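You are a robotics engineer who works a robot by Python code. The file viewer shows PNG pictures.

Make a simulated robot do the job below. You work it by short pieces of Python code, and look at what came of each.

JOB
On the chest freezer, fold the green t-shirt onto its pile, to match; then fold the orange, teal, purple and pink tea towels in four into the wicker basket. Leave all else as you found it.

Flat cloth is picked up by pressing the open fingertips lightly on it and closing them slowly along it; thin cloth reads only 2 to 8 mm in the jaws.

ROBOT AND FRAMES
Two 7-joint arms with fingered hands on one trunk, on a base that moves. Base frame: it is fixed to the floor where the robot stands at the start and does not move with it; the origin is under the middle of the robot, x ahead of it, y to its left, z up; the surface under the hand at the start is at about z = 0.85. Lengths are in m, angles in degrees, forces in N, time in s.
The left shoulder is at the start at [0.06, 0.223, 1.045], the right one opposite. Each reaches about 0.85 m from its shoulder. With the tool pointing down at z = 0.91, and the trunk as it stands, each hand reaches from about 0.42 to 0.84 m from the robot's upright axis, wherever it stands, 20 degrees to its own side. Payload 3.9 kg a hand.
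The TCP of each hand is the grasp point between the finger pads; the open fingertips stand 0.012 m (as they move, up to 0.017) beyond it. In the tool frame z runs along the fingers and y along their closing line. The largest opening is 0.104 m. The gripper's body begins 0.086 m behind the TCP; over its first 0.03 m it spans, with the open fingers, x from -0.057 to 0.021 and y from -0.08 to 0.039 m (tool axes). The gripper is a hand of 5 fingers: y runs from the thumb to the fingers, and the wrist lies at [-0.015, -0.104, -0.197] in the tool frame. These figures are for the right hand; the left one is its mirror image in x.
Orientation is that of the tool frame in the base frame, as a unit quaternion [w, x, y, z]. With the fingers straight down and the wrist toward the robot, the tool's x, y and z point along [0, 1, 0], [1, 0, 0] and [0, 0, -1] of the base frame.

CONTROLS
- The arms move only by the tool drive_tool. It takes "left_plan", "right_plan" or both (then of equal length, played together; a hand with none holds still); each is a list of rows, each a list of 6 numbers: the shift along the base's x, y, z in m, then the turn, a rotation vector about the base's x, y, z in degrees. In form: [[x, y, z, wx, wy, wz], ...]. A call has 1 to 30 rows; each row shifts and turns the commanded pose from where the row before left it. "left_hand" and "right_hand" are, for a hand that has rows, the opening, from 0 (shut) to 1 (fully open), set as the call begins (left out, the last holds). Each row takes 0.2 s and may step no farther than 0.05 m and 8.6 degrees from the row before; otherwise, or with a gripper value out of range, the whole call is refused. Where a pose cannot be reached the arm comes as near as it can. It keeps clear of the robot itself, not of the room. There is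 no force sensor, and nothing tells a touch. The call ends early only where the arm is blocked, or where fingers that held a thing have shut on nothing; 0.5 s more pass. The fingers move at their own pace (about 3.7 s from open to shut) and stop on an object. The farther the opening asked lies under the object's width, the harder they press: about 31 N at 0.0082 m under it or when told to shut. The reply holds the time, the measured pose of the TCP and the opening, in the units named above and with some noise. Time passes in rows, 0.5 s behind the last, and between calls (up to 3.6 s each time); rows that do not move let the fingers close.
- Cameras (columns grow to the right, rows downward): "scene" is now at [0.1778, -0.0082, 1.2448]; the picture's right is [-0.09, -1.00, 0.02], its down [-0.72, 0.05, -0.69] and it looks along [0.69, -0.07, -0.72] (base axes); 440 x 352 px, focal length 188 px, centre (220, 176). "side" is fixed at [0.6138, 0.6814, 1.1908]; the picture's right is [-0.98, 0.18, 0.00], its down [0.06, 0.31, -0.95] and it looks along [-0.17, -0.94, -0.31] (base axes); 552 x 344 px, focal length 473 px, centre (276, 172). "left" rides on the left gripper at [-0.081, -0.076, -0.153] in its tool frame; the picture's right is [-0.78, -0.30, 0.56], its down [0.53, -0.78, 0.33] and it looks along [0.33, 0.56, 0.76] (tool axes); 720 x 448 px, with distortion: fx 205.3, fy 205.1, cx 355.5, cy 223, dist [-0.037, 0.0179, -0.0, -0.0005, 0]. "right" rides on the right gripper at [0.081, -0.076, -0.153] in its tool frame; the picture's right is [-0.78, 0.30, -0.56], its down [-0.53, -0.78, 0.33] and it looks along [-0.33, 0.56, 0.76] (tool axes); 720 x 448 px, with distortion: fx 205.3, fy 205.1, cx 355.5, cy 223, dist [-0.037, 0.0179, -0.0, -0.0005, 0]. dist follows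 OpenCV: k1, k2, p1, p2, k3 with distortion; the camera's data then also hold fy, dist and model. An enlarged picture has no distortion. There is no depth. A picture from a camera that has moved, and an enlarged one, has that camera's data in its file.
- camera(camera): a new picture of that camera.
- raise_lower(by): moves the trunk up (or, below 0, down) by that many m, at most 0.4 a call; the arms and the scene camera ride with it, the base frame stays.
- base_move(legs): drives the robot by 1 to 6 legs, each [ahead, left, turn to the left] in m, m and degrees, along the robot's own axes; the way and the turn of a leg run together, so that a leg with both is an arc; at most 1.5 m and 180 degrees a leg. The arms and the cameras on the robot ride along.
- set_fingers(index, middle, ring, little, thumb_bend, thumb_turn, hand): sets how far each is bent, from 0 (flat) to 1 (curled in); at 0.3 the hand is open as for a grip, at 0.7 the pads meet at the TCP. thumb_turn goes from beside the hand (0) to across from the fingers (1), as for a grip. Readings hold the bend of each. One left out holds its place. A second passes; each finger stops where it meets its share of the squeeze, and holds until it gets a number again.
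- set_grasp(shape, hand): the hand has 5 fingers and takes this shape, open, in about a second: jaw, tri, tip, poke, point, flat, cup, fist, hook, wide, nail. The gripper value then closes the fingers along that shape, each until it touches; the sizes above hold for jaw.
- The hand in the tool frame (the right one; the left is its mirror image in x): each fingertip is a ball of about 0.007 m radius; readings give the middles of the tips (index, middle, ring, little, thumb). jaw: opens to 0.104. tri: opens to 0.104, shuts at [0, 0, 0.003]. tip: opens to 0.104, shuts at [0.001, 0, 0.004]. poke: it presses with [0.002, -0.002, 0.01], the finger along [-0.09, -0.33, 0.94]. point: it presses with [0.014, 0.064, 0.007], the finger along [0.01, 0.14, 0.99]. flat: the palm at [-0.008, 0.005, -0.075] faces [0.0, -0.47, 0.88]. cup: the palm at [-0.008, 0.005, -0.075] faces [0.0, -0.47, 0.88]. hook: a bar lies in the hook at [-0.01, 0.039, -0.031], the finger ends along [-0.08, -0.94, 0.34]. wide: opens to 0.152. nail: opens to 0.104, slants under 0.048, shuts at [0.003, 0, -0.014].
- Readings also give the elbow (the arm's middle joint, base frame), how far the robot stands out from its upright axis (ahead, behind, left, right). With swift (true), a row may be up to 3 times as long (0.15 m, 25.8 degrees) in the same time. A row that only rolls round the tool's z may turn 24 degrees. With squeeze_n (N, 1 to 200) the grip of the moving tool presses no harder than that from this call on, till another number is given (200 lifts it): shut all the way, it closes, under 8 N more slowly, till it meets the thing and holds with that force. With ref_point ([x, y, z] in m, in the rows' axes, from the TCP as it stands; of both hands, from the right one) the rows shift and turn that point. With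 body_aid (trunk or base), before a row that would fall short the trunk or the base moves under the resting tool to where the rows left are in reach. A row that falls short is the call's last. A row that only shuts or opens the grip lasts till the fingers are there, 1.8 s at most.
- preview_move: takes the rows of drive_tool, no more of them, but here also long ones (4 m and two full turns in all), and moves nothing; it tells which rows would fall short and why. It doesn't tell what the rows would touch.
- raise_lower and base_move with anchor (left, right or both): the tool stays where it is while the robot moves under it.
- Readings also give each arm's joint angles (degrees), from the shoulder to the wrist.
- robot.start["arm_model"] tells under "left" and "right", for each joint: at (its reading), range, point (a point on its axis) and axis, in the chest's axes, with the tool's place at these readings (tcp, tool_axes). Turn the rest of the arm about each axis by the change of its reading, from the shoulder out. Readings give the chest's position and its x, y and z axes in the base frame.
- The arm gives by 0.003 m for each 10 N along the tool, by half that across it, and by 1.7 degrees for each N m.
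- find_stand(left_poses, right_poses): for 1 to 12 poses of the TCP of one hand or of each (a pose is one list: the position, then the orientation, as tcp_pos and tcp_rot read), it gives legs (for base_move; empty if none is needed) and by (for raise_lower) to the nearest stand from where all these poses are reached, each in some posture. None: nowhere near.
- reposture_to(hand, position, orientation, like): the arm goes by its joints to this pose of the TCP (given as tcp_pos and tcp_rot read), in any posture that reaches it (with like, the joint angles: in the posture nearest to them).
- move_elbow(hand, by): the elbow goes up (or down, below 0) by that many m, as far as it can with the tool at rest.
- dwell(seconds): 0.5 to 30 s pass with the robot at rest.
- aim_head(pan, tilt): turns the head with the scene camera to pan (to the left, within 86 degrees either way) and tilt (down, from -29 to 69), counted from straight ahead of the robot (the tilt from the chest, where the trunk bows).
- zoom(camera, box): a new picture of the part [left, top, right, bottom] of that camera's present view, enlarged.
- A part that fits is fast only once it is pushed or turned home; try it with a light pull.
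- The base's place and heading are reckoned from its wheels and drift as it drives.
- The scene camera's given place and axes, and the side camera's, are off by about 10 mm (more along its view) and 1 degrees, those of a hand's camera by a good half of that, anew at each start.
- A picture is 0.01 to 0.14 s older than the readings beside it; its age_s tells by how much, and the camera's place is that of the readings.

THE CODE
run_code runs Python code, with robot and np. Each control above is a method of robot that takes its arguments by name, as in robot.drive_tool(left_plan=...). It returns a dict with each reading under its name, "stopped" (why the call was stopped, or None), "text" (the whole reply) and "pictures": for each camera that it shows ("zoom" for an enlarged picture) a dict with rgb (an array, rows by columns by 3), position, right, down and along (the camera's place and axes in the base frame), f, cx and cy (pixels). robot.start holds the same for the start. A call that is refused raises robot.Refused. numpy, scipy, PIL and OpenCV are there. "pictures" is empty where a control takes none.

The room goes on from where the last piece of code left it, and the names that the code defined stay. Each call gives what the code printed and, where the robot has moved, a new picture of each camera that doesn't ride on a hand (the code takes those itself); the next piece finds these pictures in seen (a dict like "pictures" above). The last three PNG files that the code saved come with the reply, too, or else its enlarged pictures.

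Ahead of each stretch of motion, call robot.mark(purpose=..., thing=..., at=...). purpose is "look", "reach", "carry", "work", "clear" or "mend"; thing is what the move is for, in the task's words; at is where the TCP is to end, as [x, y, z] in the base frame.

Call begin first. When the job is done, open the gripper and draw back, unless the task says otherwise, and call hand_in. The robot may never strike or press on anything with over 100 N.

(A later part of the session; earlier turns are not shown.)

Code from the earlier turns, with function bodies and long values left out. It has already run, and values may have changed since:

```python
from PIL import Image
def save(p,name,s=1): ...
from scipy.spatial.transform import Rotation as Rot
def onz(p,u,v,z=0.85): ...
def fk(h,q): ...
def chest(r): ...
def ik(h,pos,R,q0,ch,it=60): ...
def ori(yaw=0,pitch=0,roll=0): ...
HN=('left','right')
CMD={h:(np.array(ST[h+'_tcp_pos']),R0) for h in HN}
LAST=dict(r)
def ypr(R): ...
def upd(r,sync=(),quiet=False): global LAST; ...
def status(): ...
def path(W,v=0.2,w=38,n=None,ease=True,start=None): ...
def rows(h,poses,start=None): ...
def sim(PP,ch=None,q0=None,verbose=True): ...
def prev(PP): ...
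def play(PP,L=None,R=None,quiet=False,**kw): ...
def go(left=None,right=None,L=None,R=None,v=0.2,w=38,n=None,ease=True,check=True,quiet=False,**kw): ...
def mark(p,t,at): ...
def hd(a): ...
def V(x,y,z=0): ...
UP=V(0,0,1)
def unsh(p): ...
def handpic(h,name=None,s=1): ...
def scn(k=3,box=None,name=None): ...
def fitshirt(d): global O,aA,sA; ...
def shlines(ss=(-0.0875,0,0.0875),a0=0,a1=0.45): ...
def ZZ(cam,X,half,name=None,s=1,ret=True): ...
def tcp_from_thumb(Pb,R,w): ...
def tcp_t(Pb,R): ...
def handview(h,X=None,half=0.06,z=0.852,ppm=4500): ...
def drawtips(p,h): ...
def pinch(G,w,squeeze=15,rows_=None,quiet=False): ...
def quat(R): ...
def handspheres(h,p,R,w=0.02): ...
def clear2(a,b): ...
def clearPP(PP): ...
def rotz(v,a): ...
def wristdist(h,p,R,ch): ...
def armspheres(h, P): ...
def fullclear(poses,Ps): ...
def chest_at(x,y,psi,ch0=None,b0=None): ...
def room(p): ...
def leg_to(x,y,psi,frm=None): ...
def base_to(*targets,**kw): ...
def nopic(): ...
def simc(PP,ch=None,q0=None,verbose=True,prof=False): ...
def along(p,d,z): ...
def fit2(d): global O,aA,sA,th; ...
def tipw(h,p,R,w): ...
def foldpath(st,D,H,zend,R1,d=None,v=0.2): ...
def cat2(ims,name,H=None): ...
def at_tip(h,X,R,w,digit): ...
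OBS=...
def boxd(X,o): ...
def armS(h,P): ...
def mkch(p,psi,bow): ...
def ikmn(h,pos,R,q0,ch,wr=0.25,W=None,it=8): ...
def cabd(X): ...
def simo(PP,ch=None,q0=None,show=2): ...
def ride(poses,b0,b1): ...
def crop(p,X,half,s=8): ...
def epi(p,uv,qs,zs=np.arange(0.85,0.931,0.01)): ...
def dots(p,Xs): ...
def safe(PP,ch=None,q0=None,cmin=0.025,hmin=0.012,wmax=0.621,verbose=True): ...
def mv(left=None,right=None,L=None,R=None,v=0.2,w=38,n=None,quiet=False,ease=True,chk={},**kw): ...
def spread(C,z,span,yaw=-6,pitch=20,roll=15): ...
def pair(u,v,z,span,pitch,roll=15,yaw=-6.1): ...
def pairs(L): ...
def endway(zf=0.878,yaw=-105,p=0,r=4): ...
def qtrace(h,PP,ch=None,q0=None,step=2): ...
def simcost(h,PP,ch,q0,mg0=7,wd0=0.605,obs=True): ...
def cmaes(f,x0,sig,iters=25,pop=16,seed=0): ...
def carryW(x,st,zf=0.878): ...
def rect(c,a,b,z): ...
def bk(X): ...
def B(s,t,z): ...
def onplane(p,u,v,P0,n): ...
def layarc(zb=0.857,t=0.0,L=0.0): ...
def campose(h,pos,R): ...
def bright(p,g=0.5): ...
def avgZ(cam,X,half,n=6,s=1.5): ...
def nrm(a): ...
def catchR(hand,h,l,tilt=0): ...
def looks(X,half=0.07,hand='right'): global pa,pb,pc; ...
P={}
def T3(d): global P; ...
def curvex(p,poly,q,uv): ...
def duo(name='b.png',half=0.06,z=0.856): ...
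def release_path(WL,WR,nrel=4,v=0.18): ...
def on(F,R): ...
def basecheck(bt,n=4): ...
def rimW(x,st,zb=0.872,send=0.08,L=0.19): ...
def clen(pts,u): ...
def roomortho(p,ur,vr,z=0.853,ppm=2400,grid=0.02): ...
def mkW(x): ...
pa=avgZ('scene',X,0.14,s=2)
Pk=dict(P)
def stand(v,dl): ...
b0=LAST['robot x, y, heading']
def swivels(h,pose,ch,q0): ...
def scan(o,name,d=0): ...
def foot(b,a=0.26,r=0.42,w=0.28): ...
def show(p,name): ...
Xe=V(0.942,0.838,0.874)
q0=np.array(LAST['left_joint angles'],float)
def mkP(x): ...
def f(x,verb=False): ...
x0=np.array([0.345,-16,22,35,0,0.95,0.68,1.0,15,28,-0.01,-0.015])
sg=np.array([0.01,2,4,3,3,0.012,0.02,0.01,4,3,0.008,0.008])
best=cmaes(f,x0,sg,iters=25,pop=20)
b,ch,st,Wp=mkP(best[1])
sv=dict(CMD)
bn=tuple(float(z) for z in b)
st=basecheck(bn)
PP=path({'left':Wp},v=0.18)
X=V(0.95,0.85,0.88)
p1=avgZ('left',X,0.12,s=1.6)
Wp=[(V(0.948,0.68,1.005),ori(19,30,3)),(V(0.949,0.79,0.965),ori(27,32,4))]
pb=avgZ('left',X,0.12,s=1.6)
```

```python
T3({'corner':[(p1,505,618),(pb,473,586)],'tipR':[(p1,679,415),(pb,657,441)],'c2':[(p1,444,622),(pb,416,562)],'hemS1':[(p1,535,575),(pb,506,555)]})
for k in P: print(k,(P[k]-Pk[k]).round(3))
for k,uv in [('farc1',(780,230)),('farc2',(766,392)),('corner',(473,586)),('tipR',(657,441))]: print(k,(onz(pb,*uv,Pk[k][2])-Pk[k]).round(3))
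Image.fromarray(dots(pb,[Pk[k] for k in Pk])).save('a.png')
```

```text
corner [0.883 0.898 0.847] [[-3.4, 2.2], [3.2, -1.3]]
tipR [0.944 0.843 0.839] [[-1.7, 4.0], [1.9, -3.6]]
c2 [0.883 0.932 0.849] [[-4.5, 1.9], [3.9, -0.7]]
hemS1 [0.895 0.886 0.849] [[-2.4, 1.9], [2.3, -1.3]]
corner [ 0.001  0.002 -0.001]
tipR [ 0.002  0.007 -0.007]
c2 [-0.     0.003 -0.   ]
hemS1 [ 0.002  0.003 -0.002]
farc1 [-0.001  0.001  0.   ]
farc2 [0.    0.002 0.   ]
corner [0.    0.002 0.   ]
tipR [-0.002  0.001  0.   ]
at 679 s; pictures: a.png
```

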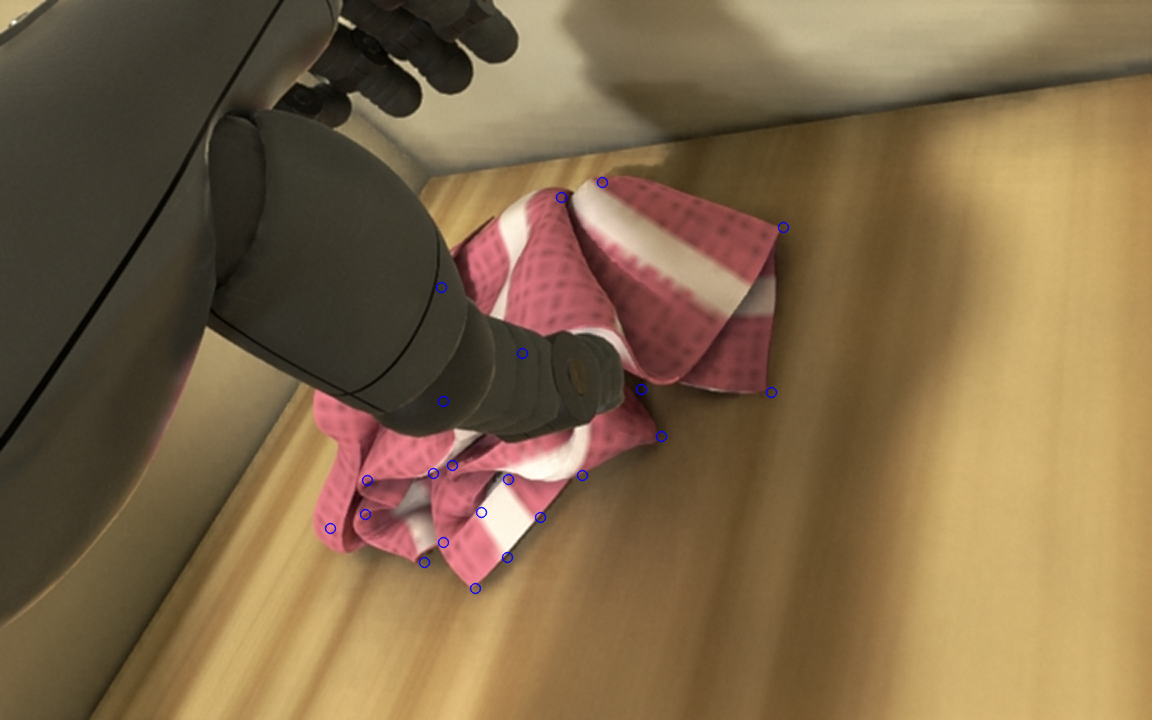

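```python
T3({'cs':[(p1,483,377),(pa,487,259)],'s2L':[(p1,568,335),(pa,540,258),(pb,562,335)],'s2R':[(pa,639,275),(pb,630,360)],'valley':[(pa,665,324),(pb,668,383)],'st1':[(pa,722,305),(pb,728,319)],'fold':[(p1,562,350),(pa,526,300)],'foldtop':[(p1,590,385),(pa,552,315)]})
Pj=dict(P)
for w_,pose in [(0.074,(V(0.944,0.836,0.892),ori(28,35,4)))]:
    print((pose[0]+pose[1].apply(np.array(LAST['left_fingertips']))).round(3))
```

```text
cs [0.935 0.861 0.907] [[1.9, 0.7], [-1.2, -1.3]]
s2L [0.954 0.853 0.89 ] [[-9.7, -0.3], [13.4, 9.6], [-7.3, -4.4]]
s2R [0.943 0.811 0.893] [[-1.1, -0.4], [1.4, 0.2]]
valley [0.95  0.816 0.866] [[-8.4, -2.6], [10.0, 1.0]]
st1 [0.978 0.81  0.857] [[-2.4, -0.5], [2.7, -0.2]]
fold [0.958 0.874 0.873] [[2.2, 0.7], [-1.5, -1.5]]
foldtop [0.944 0.852 0.873] [[-1.8, -0.5], [1.3, 1.1]]
[[0.98  0.849 0.914]
 [0.972 0.863 0.915]
 [0.963 0.877 0.919]
 [0.949 0.885 0.932]
 [0.912 0.819 0.863]]
at 679 s; pictures: none, as the robot has not moved
```

```python
R_=ori(28,36,4);G=V(0.947,0.843,0.896)
mark('reach','pink tea towel',G)
mv(left=[(V(0.946,0.83,0.93),ori(28,34,4)),(G,R_)],v=0.1)
pb=avgZ('left',G,0.08,s=1.4);save(pb,'a.png')
PP=path({'left':[(G+V(0.001,0,-0.015),R_)]},n=9,ease=False);print(safe(PP))
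```

```text
OK rows 6 hands 0.514 | l clear 0.056 rack wd 0.615 margin (19, 4) err 0.000 elb [0.47 0.71 1.06] q [97, 61, -112, 33, 31, -27, 82]
INFO: ["left joints allow a turn about the tool's z of: [20.0, -30.0]"]
L [0.9476 0.8433 0.8956] err mm [ 0.6  0.3 -0.4] ypr [27.8 35.9  4.2] w 0.0739 tipz [0.9107 0.9121 0.8592] q [98, 61, -113, 34, 31, -27, 82]
R [ 0.3833 -0.2194  1.0508] err mm [ 0.4  0.  -0.2] ypr [-8.6 14.1 -0.2] w 0.0357 tipz [1.0456 1.0469 1.035 ] q [126, 76, -96, 99, 94, -59, 8]
t 680.4 base [0.0519, 0.3572, -25.3] chest [0.0662, 0.3541, 1.0719] bow 8.5
elbows [0.474, 0.713, 1.058] [-0.051, -0.185, 1.111] bend [0.42, 0.41, 0.41, 0.42, 0.41] [0.55, 0.55, 0.54, 0.55, 0.56]
OK rows 9 hands 0.512 | l clear 0.064 rack wd 0.618 margin (16, 4) err 0.000 elb [0.48 0.71 1.05] q [95, 59, -113, 31, 31, -25, 85]
True
at 680 s; pictures: scene, side, a.png
```

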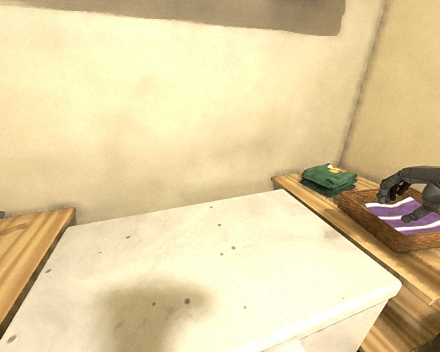

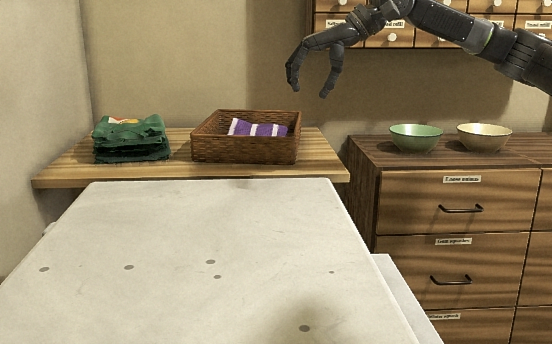

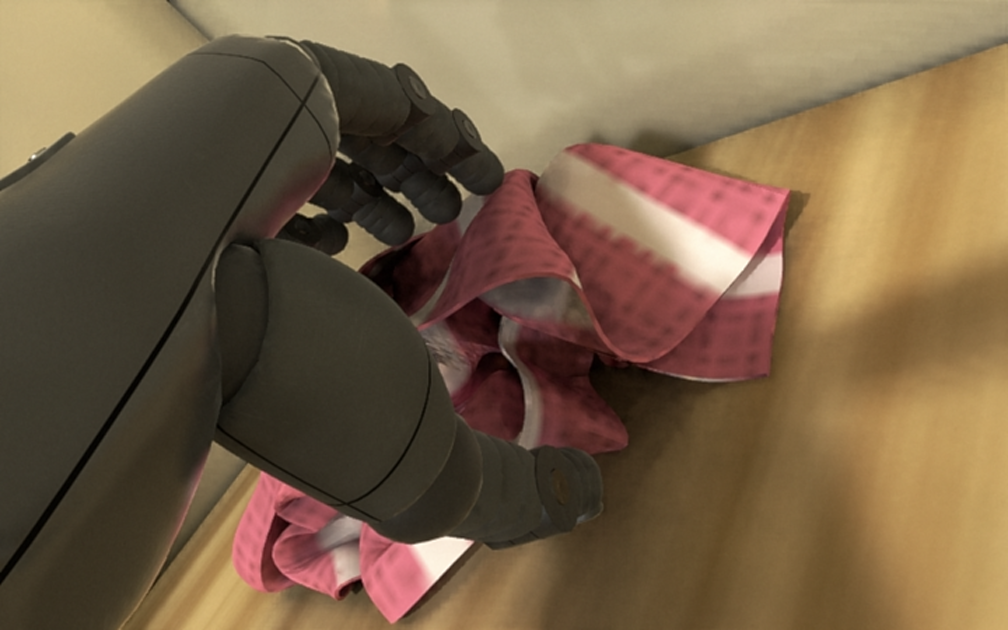

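```python
mark('work','pink tea towel',G+V(0,0,0.03))
pinch({'left':V(0.002,0.001,-0.014)},0.074,squeeze=22,rows_=11)
p=CMD['left'][0].copy()
pb=avgZ('left',p,0.08,s=1.4);save(pb,'a.png')
mv(left=[(p+V(-0.003,-0.008,0.045),ori(28,35,4))],v=0.1)
pb=avgZ('left',CMD['left'][0],0.09,s=1.4);save(pb,'b.png')
```

```text
INFO: ["left joints allow a turn about the tool's z of: [10.0, -20.0]"]
L [0.95   0.8442 0.8815] err mm [ 1.   0.2 -0.5] ypr [27.8 35.9  4.2] w 0.0 tipz [0.8723 0.8717 0.8639] q [95, 59, -112, 30, 32, -25, 84]
R [ 0.383  -0.2195  1.0508] err mm [ 0.1 -0.1 -0.2] ypr [-8.6 14.1 -0.2] w 0.0357 tipz [1.0456 1.0469 1.035 ] q [126, 76, -96, 99, 94, -59, 8]
t 684.3 base [0.0519, 0.3572, -25.3] chest [0.0659, 0.354, 1.0719] bow 8.5
OK rows 4 hands 0.513 | l clear 0.057 rack wd 0.618 margin (17, 4) err 0.000 elb [0.47 0.72 1.07] q [103, 62, -113, 37, 36, -30, 74]
INFO: ["left joints allow a turn about the tool's z of: [10.0, -30.0]"]
L [0.947 0.837 0.926] err mm [ 1.  1. -1.] ypr [27.8 35.1  4.4] w 0.0 tipz [0.917  0.9155 0.9112] q [102, 62, -111, 37, 35, -31, 74]
R [ 0.3831 -0.2194  1.0509] err mm [ 0.2  0.  -0.1] ypr [-8.6 14.1 -0.2] w 0.0357 tipz [1.0457 1.047  1.0351] q [126, 76, -96, 99, 94, -59, 8]
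t 685.7 base [0.0519, 0.3572, -25.3] chest [0.066, 0.3542, 1.0719] bow 8.5
elbows [0.47, 0.719, 1.071] [-0.051, -0.185, 1.111] bend [0.7, 0.72, 0.72, 0.45, 0.68] [0.55, 0.55, 0.54, 0.55, 0.56]
at 686 s; pictures: scene, side, a.png, b.png
```

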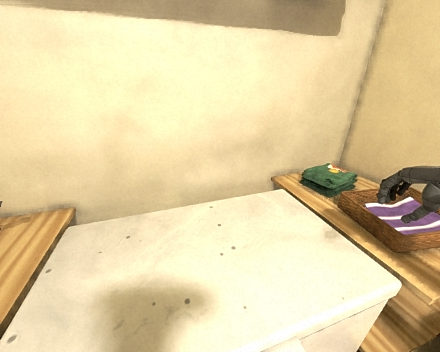

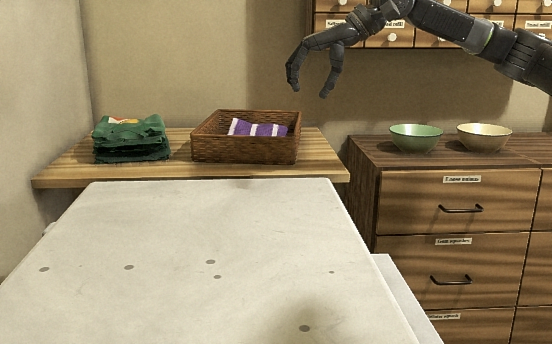

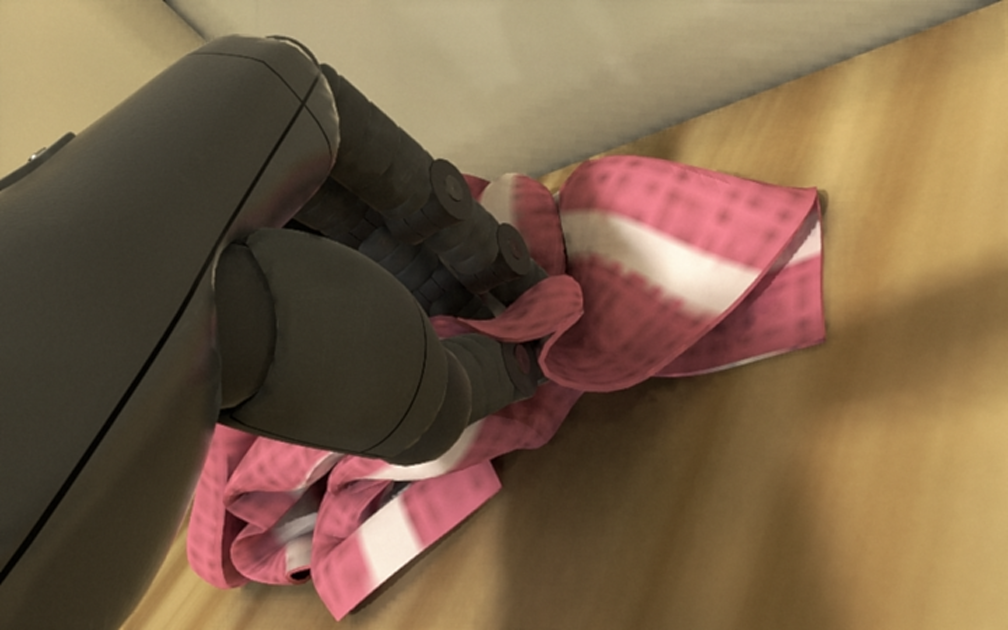

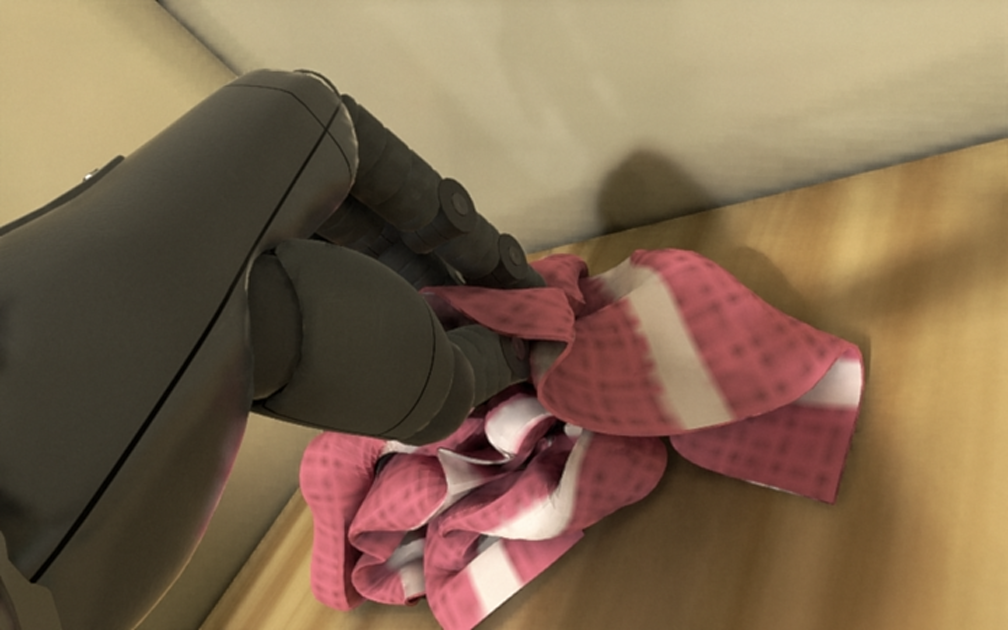

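```python
b0=LAST['robot x, y, heading'];bS=(0.075,0.25,-4)
H_=(V(0.635,0.37,1.50),ori(-6,45))
Hh=ride({'left':H_},bS,b0)['left'];print(Hh[0],ypr(Hh[1]))
Wh=[(V(0.945,0.785,1.03),ori(24,37,3)),(V(0.925,0.66,1.19),ori(12,40,2)),(V(0.80,0.42,1.39),ori(-10,44,0)),Hh]
PP=path({'left':Wh},v=0.2);safe(PP);qtrace('left',PP)
for ps in PP['left'][::2]:
    c,r_=handspheres('left',*ps);print(round(max(room(x)[0] for x in c),2),round(c[:,2].max(),2),end=' | ')
qq=safe.q
sv=dict(CMD);CMD['left']=Hh
for f_ in (0.33,0.66,1):
    b=tuple(np.array(b0)*(1-f_)+np.array(bS)*f_);st=ride(CMD,b0,b);s2=dict(CMD);CMD.update(st);safe({h:[st[h]] for h in HN},ch=chest_at(*b),q0=qq);CMD.update(s2)
CMD.update(sv)
```

```text
[0.6172 0.2656 1.5   ] [-27.3  45.    0. ]
OK rows 24 hands 0.466 | l clear 0.038 rack wd 0.606 margin (13, 1) err 0.000 elb [0.39 0.56 1.33] q [157, 22, -86, 56, 76, -73, 34]
1 [0.946 0.811 0.982] [26. 36.  3.] [110, 64, -110, 45, 36, -36, 68] e 0.0 0.0 elb [0.46 0.73 1.09] wd 0.598
3 [0.944 0.772 1.051] [23. 37.  3.] [119, 65, -109, 51, 38, -41, 60] e 0.0 0.0 elb [0.46 0.73 1.12] wd 0.587
5 [0.938 0.725 1.116] [18. 39.  2.] [125, 63, -107, 55, 42, -45, 52] e 0.0 0.0 elb [0.45 0.73 1.14] wd 0.577
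7 [0.928 0.673 1.176] [13. 40.  2.] [131, 60, -105, 58, 46, -49, 47] e 0.0 0.0 elb [0.45 0.72 1.16] wd 0.572
9 [0.913 0.619 1.231] [ 8. 41.  2.] [135, 56, -103, 59, 50, -52, 42] e 0.0 0.0 elb [0.45 0.71 1.18] wd 0.569
11 [0.888 0.56  1.281] [ 3. 42.  1.] [139, 52, -101, 60, 54, -56, 39] e 0.0 0.0 elb [0.45 0.69 1.2 ] wd 0.565
13 [0.855 0.501 1.329] [-2. 43.  0.] [142, 48, -98, 62, 58, -59, 38] e 0.0 0.0 elb [0.45 0.67 1.23] wd 0.562
15 [0.818 0.444 1.372] [-8. 44.  0.] [145, 43, -96, 62, 62, -62, 36] e 0.0 0.0 elb [0.44 0.65 1.25] wd 0.562
17 [0.777 0.392 1.411] [-13.  44.  -0.] [148, 38, -93, 60, 66, -64, 35] e 0.0 0.0 elb [0.44 0.63 1.27] wd 0.566
19 [0.726 0.344 1.446] [-18.  44.  -0.] [151, 32, -91, 59, 70, -67, 34] e 0.0 0.0 elb [0.42 0.61 1.29] wd 0.569
21 [0.666 0.298 1.478] [-23.  45.  -0.] [154, 27, -88, 57, 73, -71, 34] e 0.0 0.0 elb [0.4  0.58 1.32] wd 0.572
23 [0.617 0.266 1.5  ] [-27.  45.   0.] [157, 22, -86, 56, 76, -73, 34] e 0.0 0.0 elb [0.39 0.56 1.33] wd 0.576
0.87 1.06 | 0.87 1.13 | 0.87 1.19 | 0.87 1.25 | 0.86 1.3 | 0.85 1.35 | 0.83 1.39 | 0.8 1.43 | 0.77 1.47 | 0.73 1.51 | 0.68 1.54 | 0.63 1.57 | OK rows 1 hands 0.466 | l clear 0.211 rack wd 0.576 margin (13, 1) err 0.000 elb [0.37 0.57 1.33] q [157, 22, -86, 56, 76, -73, 34] | r clear 0.261 dresser wd 0.443 margin (43, 1) err 0.000 elb [ 0.02 -0.23  1.11] q [126, 76, -96, 98, 94, -59, 8]
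OK rows 1 hands 0.466 | l clear 0.213 rack wd 0.576 margin (13, 1) err 0.000 elb [0.34 0.57 1.33] q [157, 22, -86, 56, 76, -73, 34] | r clear 0.242 bowls wd 0.443 margin (43, 1) err 0.000 elb [ 0.1  -0.26  1.11] q [126, 76, -96, 98, 94, -59, 8]
OK rows 1 hands 0.466 | l clear 0.22 rack wd 0.576 margin (13, 1) err 0.000 elb [0.31 0.56 1.33] q [157, 22, -86, 56, 76, -73, 34] | r clear 0.211 basket wd 0.443 margin (43, 1) err 0.000 elb [ 0.18 -0.29  1.11] q [126, 76, -96, 98, 94, -59, 8]
at 686 s; pictures: none, as the robot has not moved
```

```python
H_=(V(0.63,0.37,1.525),ori(-6,46))
Hh=ride({'left':H_},bS,b0)['left']
Wh=[(V(0.958,0.765,1.02),ori(23,37,3)),(V(0.945,0.62,1.17),ori(9,40,2)),(V(0.81,0.41,1.39),ori(-11,44,0)),Hh]
mark('carry','pink tea towel',H_[0])
PP=path({'left':Wh},v=0.2)
print(max(max(room(x)[0] for x in handspheres('left',*ps)[0]) for ps in PP['left']))
assert safe(PP,cmin=0.045)
play(PP)
base_to(bS)
X=CMD['left'][0]-UP*0.25
looks(X,0.3,'right')
```

```text
0.892645193038198
OK rows 25 hands 0.460 | l clear 0.055 rack wd 0.608 margin (11, 1) err 0.000 elb [0.37 0.55 1.34] q [159, 19, -86, 48, 78, -72, 30]
INFO: ["left joints allow a turn about the tool's z of: [40.0, -50.0]"]
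L [0.6135 0.2686 1.5238] err mm [ 0.9  1.2 -1.2] ypr [-26.9  46.2  -0.1] w 0.0 tipz [1.5162 1.5129 1.5092] q [159, 19, -87, 49, 78, -72, 30]
R [ 0.3825 -0.2207  1.0503] err mm [-0.4 -1.3 -0.7] ypr [-8.6 14.3  0. ] w 0.0357 tipz [1.0452 1.0465 1.0345] q [127, 76, -96, 99, 94, -59, 8]
t 692.2 base [0.0518, 0.3572, -25.3] chest [0.0652, 0.3525, 1.071] bow 8.5
L [0.6293 0.3727 1.5243] err mm [0. 0. 0.] ypr [-5.3 46.2 -0. ] w 0.0 tipz [1.5167 1.5141 1.5097] q [159, 19, -87, 48, 78, -72, 30]
R [ 0.596  -0.1669  1.0504] err mm [0. 0. 0.] ypr [13.1 14.2  0. ] w 0.0357 tipz [1.0453 1.0466 1.0346] q [127, 76, -96, 99, 94, -59, 8]
t 694.5 base [0.0746, 0.2478, -3.8] chest [0.089, 0.2476, 1.071] bow 8.5
at 696 s; pictures: scene, side, a.png, b.png, c.png
```

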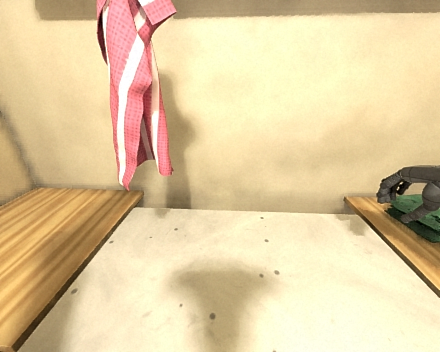

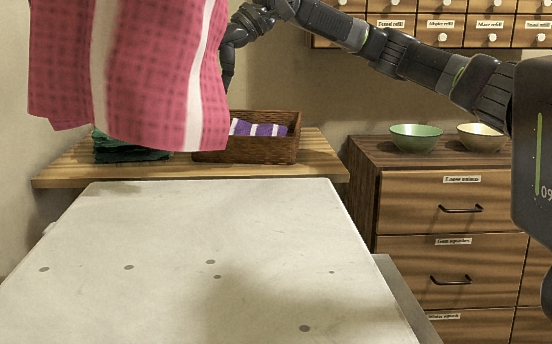

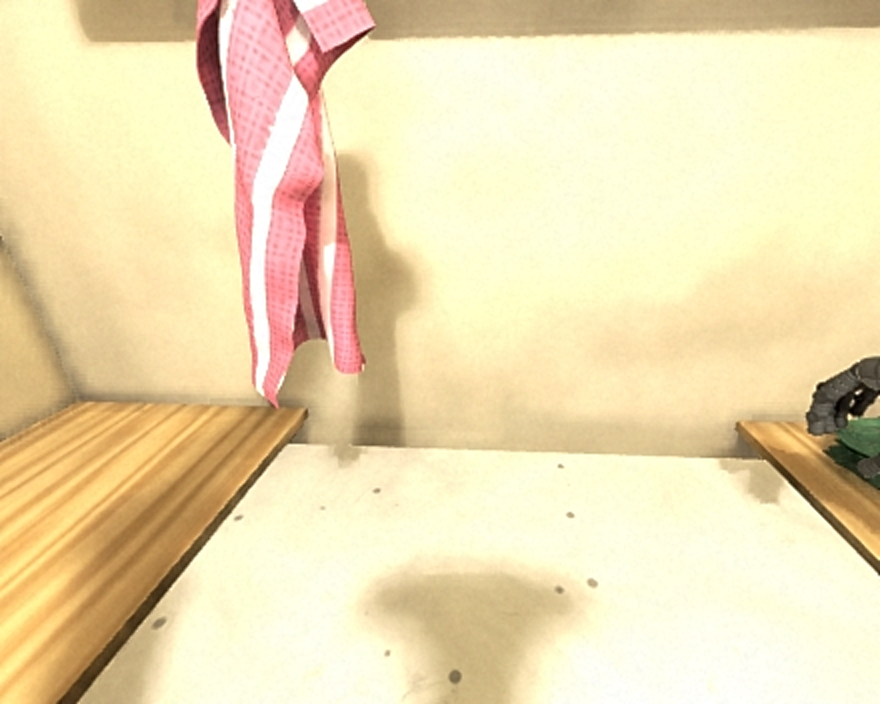

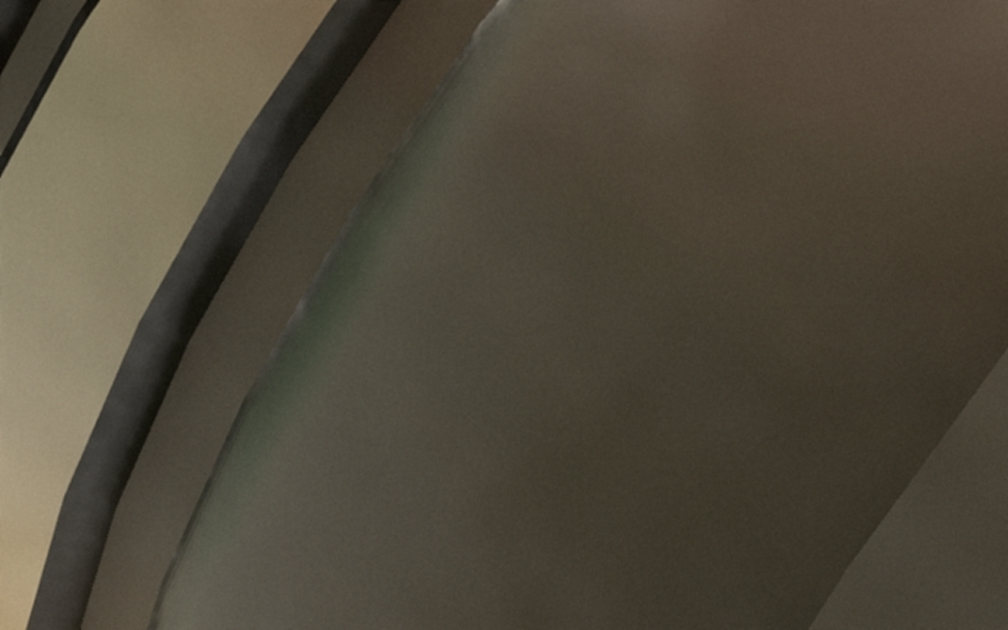

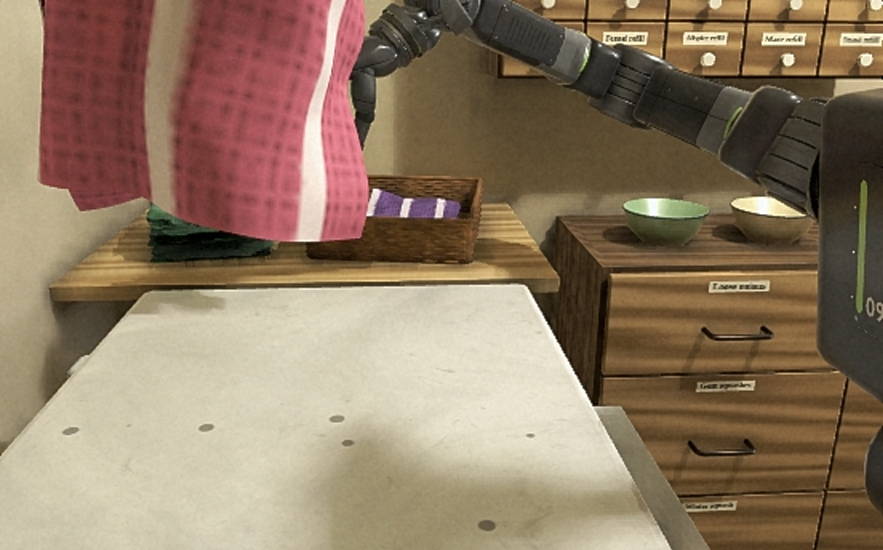

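```python
X=V(0.63,0.38,1.11)
pa=avgZ('scene',X,0.09,n=2,s=2);save(pa,'a.png');pc=avgZ('side',X,0.09,n=2,s=1.6);save(pc,'c.png')
pl=ZZ('left',X,0.16,'b.png',s=1.4)
```

```text
at 698 s; pictures: a.png, c.png, b.png
```

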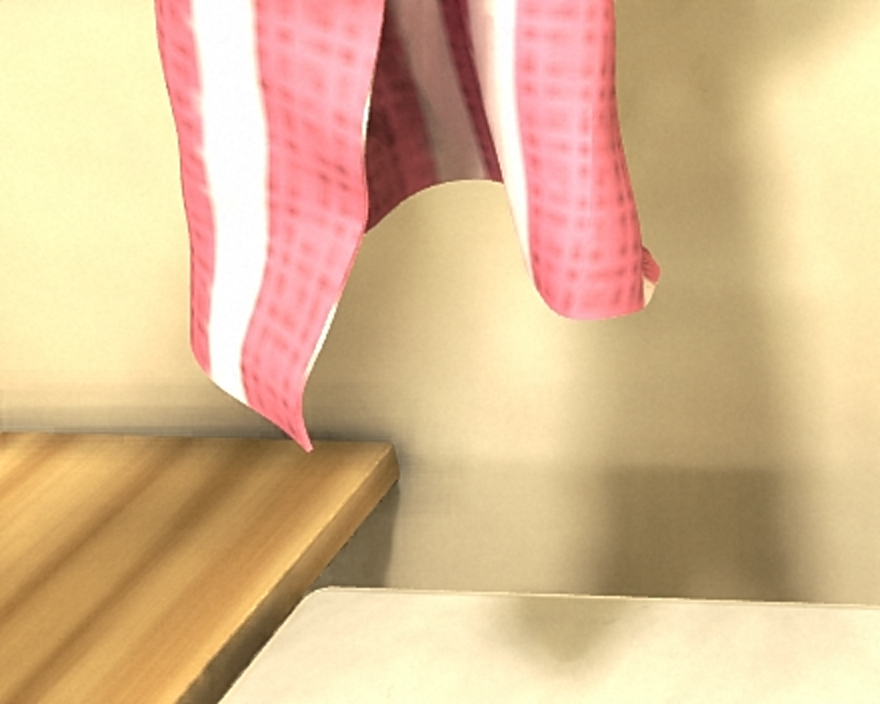

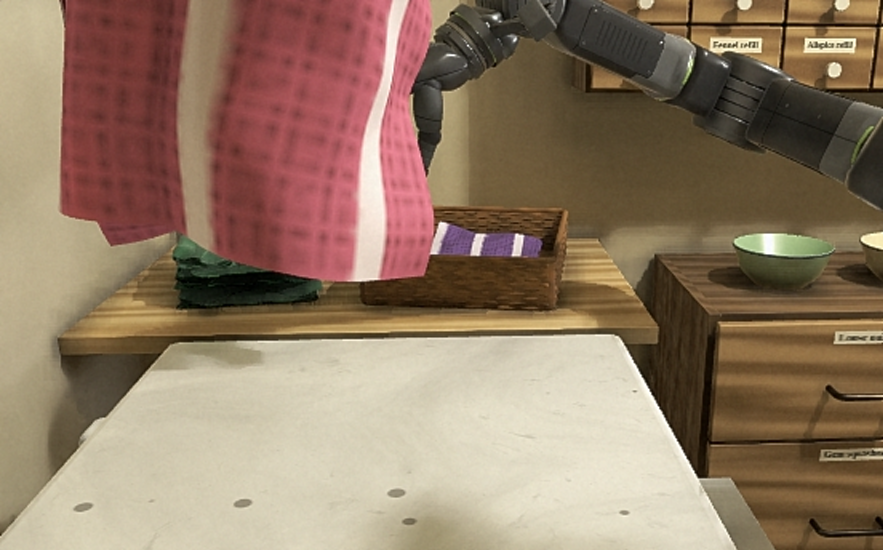

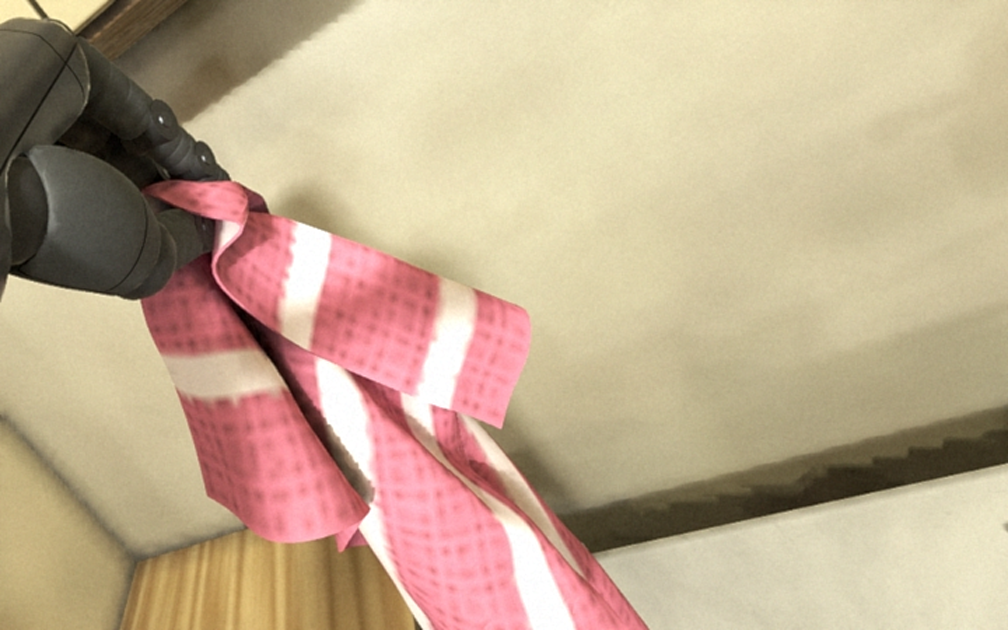

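```python
T3({'A':[(pa,310,451),(pc,423,277)],'s1a':[(pa,246,402),(pc,382,279)],'s1b':[(pa,211,375),(pc,353,281)],'B':[(pa,645,246),(pc,110,245)],'B2':[(pa,660,272),(pc,110,245)]})
LE=[(310,451),(303,385),(330,310),(365,230),(368,110),(385,0)]
for uv in [(433,215),(420,150),(410,95),(430,10)]: print(uv,curvex(pa,LE,pc,uv))
X=P['A']
a1=avgZ('scene',X+UP*0.03,0.04,n=4,s=2);b1=avgZ('side',X+UP*0.03,0.05,n=4,s=1.6)
save(bright(a1,1.8),'a.png');save(b1,'b.png')
```

```text
A [0.594 0.398 1.108] [[7.2, -21.1], [10.1, 13.0]]
s1a [0.608 0.418 1.114] [[5.9, -19.1], [9.9, 13.3]]
s1b [0.616 0.429 1.117] [[5.3, -18.3], [9.9, 13.7]]
B [0.701 0.342 1.111] [[0.6, -7.0], [3.2, 5.3]]
B2 [0.701 0.337 1.107] [[1.6, -19.2], [8.8, 14.2]]
(433, 215) (array([0.5929, 0.3931, 1.1313]), np.float64(0.7664074593411819))
(420, 150) (array([0.5957, 0.3831, 1.1502]), np.float64(1.311087443634168))
(410, 95) (array([0.598 , 0.3778, 1.1667]), np.float64(1.4044502897869144))
(430, 10) (array([0.5903, 0.3692, 1.1923]), np.float64(0.9964791783931382))
at 698 s; pictures: a.png, b.png
```

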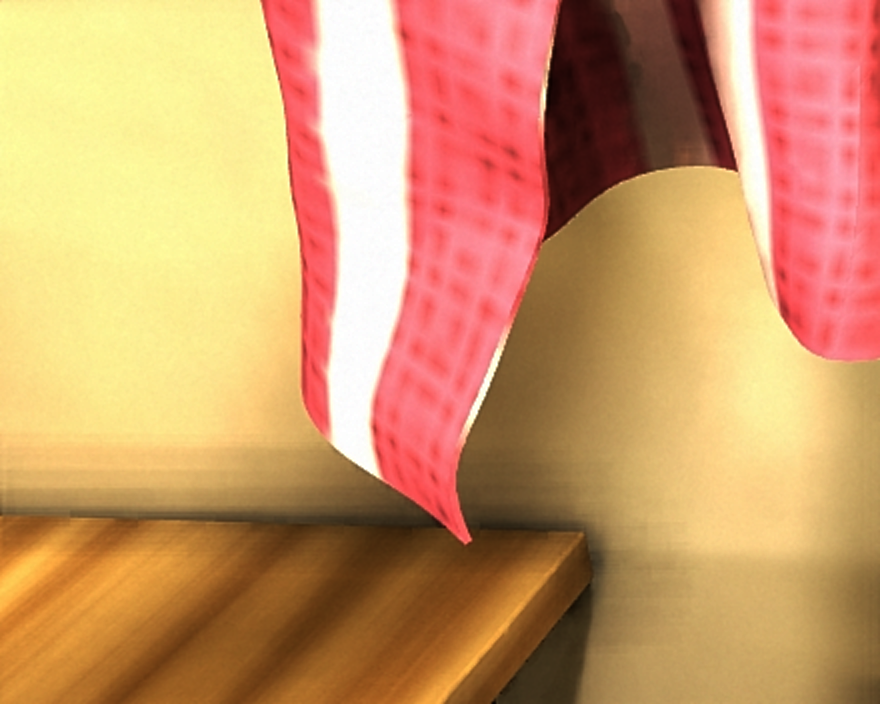

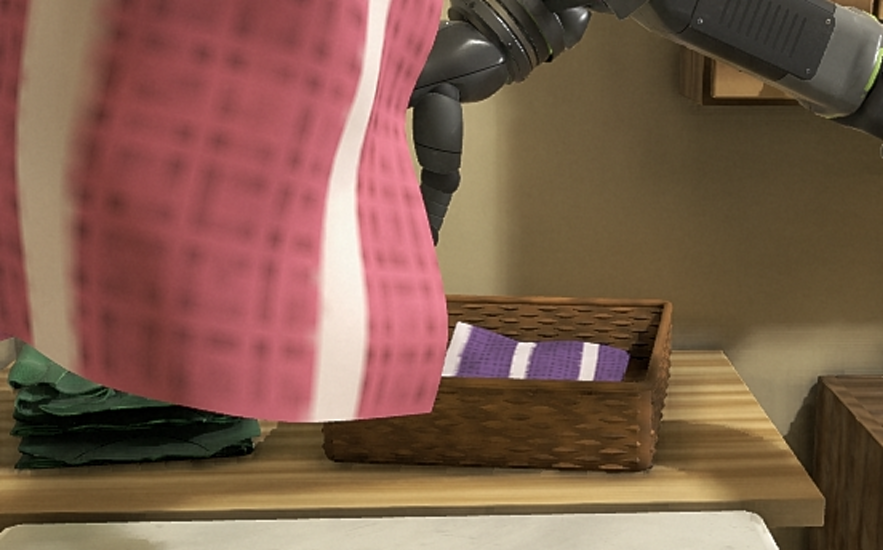

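```python
Ac=P['A'].copy();h_=nrm(V(0.022,0.031,0.006));l_=nrm(V(0,-0.3,0.95))
Rc=catchR('right',h_,l_);print(ypr(Rc))
for Rc in [Rc,ori(-32,8,88),ori(-30,0,85),ori(-28,-8,85)]:
    Tc=Ac+h_*0.019+l_*0.021;zc=Rc.apply([0,0,1])
    print('z',zc.round(2),'y',Rc.apply([0,1,0]).round(2))
    Wc=[(V(0.57,0.10,1.10),ori(-8,8,40)),(Tc-zc*0.16,Rc),(Tc-zc*0.06,Rc),(Tc,Rc)]
    PP=path({'right':Wc},v=0.2);safe(PP)
qtrace('right',PP)
```

```text
[-33.7746  -9.9572  99.1079]
z [0.57 0.81 0.16] y [ 0.82 -0.55 -0.17]
OK rows 21 hands 0.163 | r clear 0.048 top wd 0.434 margin (1, 7) err 0.000 elb [0.43 0.03 0.99] q [84, -1, -71, 106, -7, -81, 171]
z [ 0.53  0.84 -0.03] y [ 0.84 -0.52  0.14]
OK rows 19 hands 0.180 | r clear 0.175 top wd 0.435 margin (1, 7) err 0.000 elb [ 0.44 -0.01  1.1 ] q [104, 5, -87, 107, 3, -77, 171]
z [ 0.5   0.86 -0.09] y [ 0.87 -0.5  -0.  ]
OK rows 19 hands 0.185 | r clear 0.181 top wd 0.435 margin (1, 7) err 0.000 elb [ 0.44 -0.01  1.11] q [105, 6, -84, 107, 14, -75, 171]
z [ 0.46  0.89 -0.09] y [ 0.87 -0.46 -0.14]
OK rows 19 hands 0.194 | r clear 0.175 top wd 0.434 margin (1, 7) err 0.001 elb [ 0.44 -0.02  1.1 ] q [103, 7, -79, 106, 20, -73, 171]
1 [ 0.591 -0.101  1.061] [ 8. 14.  9.] [127, 73, -96, 104, 92, -58, 25] e 0.0 0.0 elb [ 0.19 -0.29  1.12] wd 0.419
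3 [ 0.584 -0.019  1.076] [ 2. 13. 20.] [128, 68, -95, 111, 90, -56, 47] e 0.0 0.0 elb [ 0.22 -0.28  1.13] wd 0.392
5 [0.576 0.053 1.09 ] [-4. 10. 32.] [128, 63, -94, 115, 87, -53, 69] e 0.0 0.0 elb [ 0.24 -0.27  1.15] wd 0.371
7 [0.567 0.115 1.104] [-10.   7.  44.] [128, 58, -93, 120, 79, -50, 93] e 0.0 0.0 elb [ 0.26 -0.26  1.16] wd 0.35
9 [0.554 0.163 1.121] [-17.   4.  57.] [126, 55, -91, 127, 65, -49, 122] e 0.0 0.0 elb [ 0.28 -0.25  1.16] wd 0.319
11 [0.54  0.206 1.136] [-23.  -1.  70.] [122, 49, -88, 132, 49, -56, 151] e 0.0 0.0 elb [ 0.31 -0.22  1.16] wd 0.292
13 [0.532 0.254 1.145] [-27.  -7.  83.] [111, 37, -79, 135, 33, -72, 171] e 0.0 0.2 elb [ 0.37 -0.17  1.13] wd 0.279
15 [0.556 0.319 1.141] [-28.  -8.  85.] [104, 22, -76, 126, 25, -78, 171] e 0.0 0.0 elb [ 0.41 -0.1   1.1 ] wd 0.325
17 [0.596 0.39  1.133] [-28.  -8.  85.] [103, 10, -79, 110, 21, -74, 171] e 0.0 0.0 elb [ 0.43 -0.03  1.1 ] wd 0.394
18 [0.605 0.407 1.131] [-28.  -8.  85.] [103, 7, -79, 106, 20, -73, 171] e 0.0 0.0 elb [ 0.44 -0.02  1.1 ] wd 0.411
at 698 s; pictures: none, as the robot has not moved
```

```python
Lp=CMD['left'][0]
for spin,Ln in [(30,V(0.655,0.33,1.515)),(36,V(0.655,0.33,1.515)),(30,V(0.655,0.37,1.515))]:
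    Rz=Rot.from_euler('z',spin,degrees=True)
    An=Ln+Rz.apply(Ac-Lp);hn=Rz.apply(h_);ln=Rz.apply(l_)
    Rc=ori(-34+spin,-5,92);Tc=An+hn*0.019+ln*0.021;zc=Rc.apply([0,0,1])
    RL=Rz*CMD['left'][1]
    WL=[((Lp+Ln)/2,Rot.from_euler('z',spin/2,degrees=True)*CMD['left'][1]),(Ln,RL),(Ln,RL)]
    WR=[(V(0.6,0.05,1.09),ori(4,6,45)),(Tc-zc*0.10,Rc),(Tc,Rc)]
    PP=path({'left':WL,'right':WR},v=0.2);print(An.round(3));safe(PP)
```

```text
[0.612 0.334 1.099]
NOT OK rows 16 hands 0.228 | l clear 0.245 rack wd 0.635 margin (1, 4) err 0.049 elb [0.3  0.36 1.33] q [157, -13, -101, 15, 65, -80, 36] | r clear 0.101 top wd 0.441 margin (23, 7) err 0.000 elb [ 0.41 -0.12  1.02] q [89, 25, -70, 106, 29, -32, 148]
[0.611 0.33  1.099]
NOT OK rows 16 hands 0.215 | l clear 0.245 rack wd 0.647 margin (1, 4) err 0.106 elb [0.3  0.33 1.32] q [155, -19, -103, 15, 62, -82, 36] | r clear 0.167 basket wd 0.441 margin (23, 3) err 0.000 elb [ 0.37 -0.1   1.22] q [131, 21, -124, 103, 138, 24, 77]
[0.612 0.374 1.099]
NOT OK rows 16 hands 0.250 | l clear 0.244 rack wd 0.623 margin (9, 1) err 0.000 elb [0.31 0.43 1.35] q [159, -2, -101, 26, 65, -82, 41] | r clear 0.104 top wd 0.442 margin (19, 7) err 0.000 elb [ 0.42 -0.08  1.02] q [90, 18, -72, 102, 24, -34, 152]
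at 698 s; pictures: none, as the robot has not moved
```

```python
for spin,Ln,pt in [(26,V(0.645,0.385,1.51),46),(30,V(0.645,0.39,1.505),48),(22,V(0.645,0.375,1.51),48)]:
    Rz=Rot.from_euler('z',spin,degrees=True)
    An=Ln+Rz.apply(Ac-Lp);hn=Rz.apply(h_);ln=Rz.apply(l_)
    Rc=ori(-32+spin,-5,90);Tc=An+hn*0.019+ln*0.021;zc=Rc.apply([0,0,1])
    RL=ori(-5.3+spin,pt)
    WL=[((Lp+Ln)/2,ori(-5.3+spin/2,pt)),(Ln,RL),(Ln,RL)]
    WR=[(V(0.6,0.08,1.09),ori(2,6,45)),(Tc-zc*0.10,Rc),(Tc,Rc)]
    PP=path({'left':WL,'right':WR},v=0.2);print(An.round(3));safe(PP)
```

```text
[0.602 0.392 1.094]
OK rows 16 hands 0.258 | l clear 0.242 rack wd 0.604 margin (9, 1) err 0.000 elb [0.3  0.48 1.35] q [160, 8, -99, 41, 66, -82, 44] | r clear 0.117 top wd 0.440 margin (15, 7) err 0.000 elb [ 0.43 -0.07  1.04] q [92, 16, -75, 103, 21, -39, 157]
[0.602 0.394 1.089]
OK rows 16 hands 0.263 | l clear 0.241 rack wd 0.598 margin (9, 1) err 0.000 elb [0.3  0.48 1.35] q [161, 8, -101, 45, 63, -84, 49] | r clear 0.107 top wd 0.440 margin (21, 7) err 0.000 elb [ 0.42 -0.07  1.03] q [91, 16, -74, 102, 26, -34, 150]
[0.603 0.385 1.094]
OK rows 17 hands 0.259 | l clear 0.241 rack wd 0.594 margin (9, 1) err 0.000 elb [0.3  0.5  1.35] q [160, 11, -98, 47, 66, -80, 46] | r clear 0.123 top wd 0.440 margin (10, 7) err 0.000 elb [ 0.43 -0.07  1.04] q [94, 16, -76, 106, 17, -45, 162]
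at 698 s; pictures: none, as the robot has not moved
```

```python
spin,Ln,pt=28,V(0.645,0.387,1.508),47
Rz=Rot.from_euler('z',spin,degrees=True)
An=Ln+Rz.apply(Ac-Lp);hn=Rz.apply(h_);ln=Rz.apply(l_)
Rc=ori(-32+spin,-5,90);Tc=An+hn*0.019+ln*0.021;zc=Rc.apply([0,0,1])
WL=[(Lp+(Ln-Lp)*0.7,ori(-5.3+spin*0.7,pt)),(Ln,ori(-5.3+spin,pt))]
WR=[(V(0.6,0.10,1.09),ori(2,6,52)),(Tc-zc*0.10,Rc)]
mark('reach','pink tea towel',Tc)
mv(left=WL,right=WR,v=0.2,R=0.36)
```

```text
OK rows 14 hands 0.313 | l clear 0.242 rack wd 0.602 margin (9, 1) err 0.000 elb [0.3  0.48 1.35] q [160, 8, -100, 43, 64, -83, 47] | r clear 0.121 top wd 0.441 margin (21, 7) err 0.000 elb [ 0.38 -0.16  1.04] q [92, 34, -75, 113, 31, -30, 151]
INFO: ["left joints allow a turn about the tool's z of: [60.0, -20.0]", "right joints allow a turn about the tool's z of: [140.0, -360.0]"]
L [0.6456 0.3872 1.5076] err mm [ 0.6  0.2 -0.4] ypr [22.5 46.8  0.2] w 0.0 tipz [1.5    1.4974 1.4929] q [159, 8, -96, 42, 61, -85, 45]
R [0.6    0.3082 1.1148] err mm [-0.1  2.1 -0.3] ypr [-3.9 -5.3 90. ] w 0.0354 tipz [1.1113 1.0946 1.1099] q [92, 34, -73, 113, 32, -31, 150]
t 702.4 base [0.0745, 0.2478, -3.8] chest [0.09, 0.2486, 1.0705] bow 8.6
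elbows [0.304, 0.482, 1.35] [0.384, -0.159, 1.037] bend [0.7, 0.72, 0.72, 0.45, 0.68] [0.56, 0.56, 0.55, 0.56, 0.57]
at 702 s; pictures: scene, side
```

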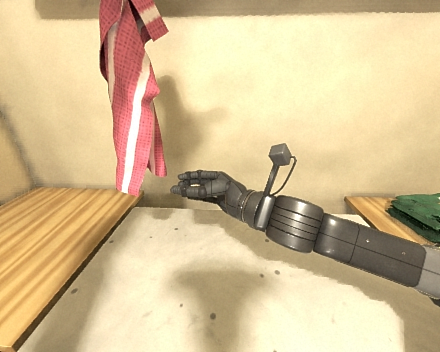

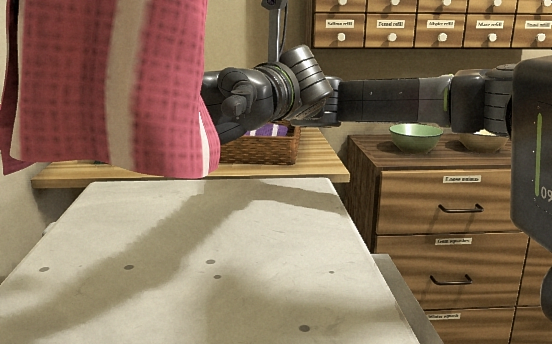

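```python
looks(An+UP*0.02,0.07,'right')
```

```text
at 703 s; pictures: a.png, b.png, c.png
```

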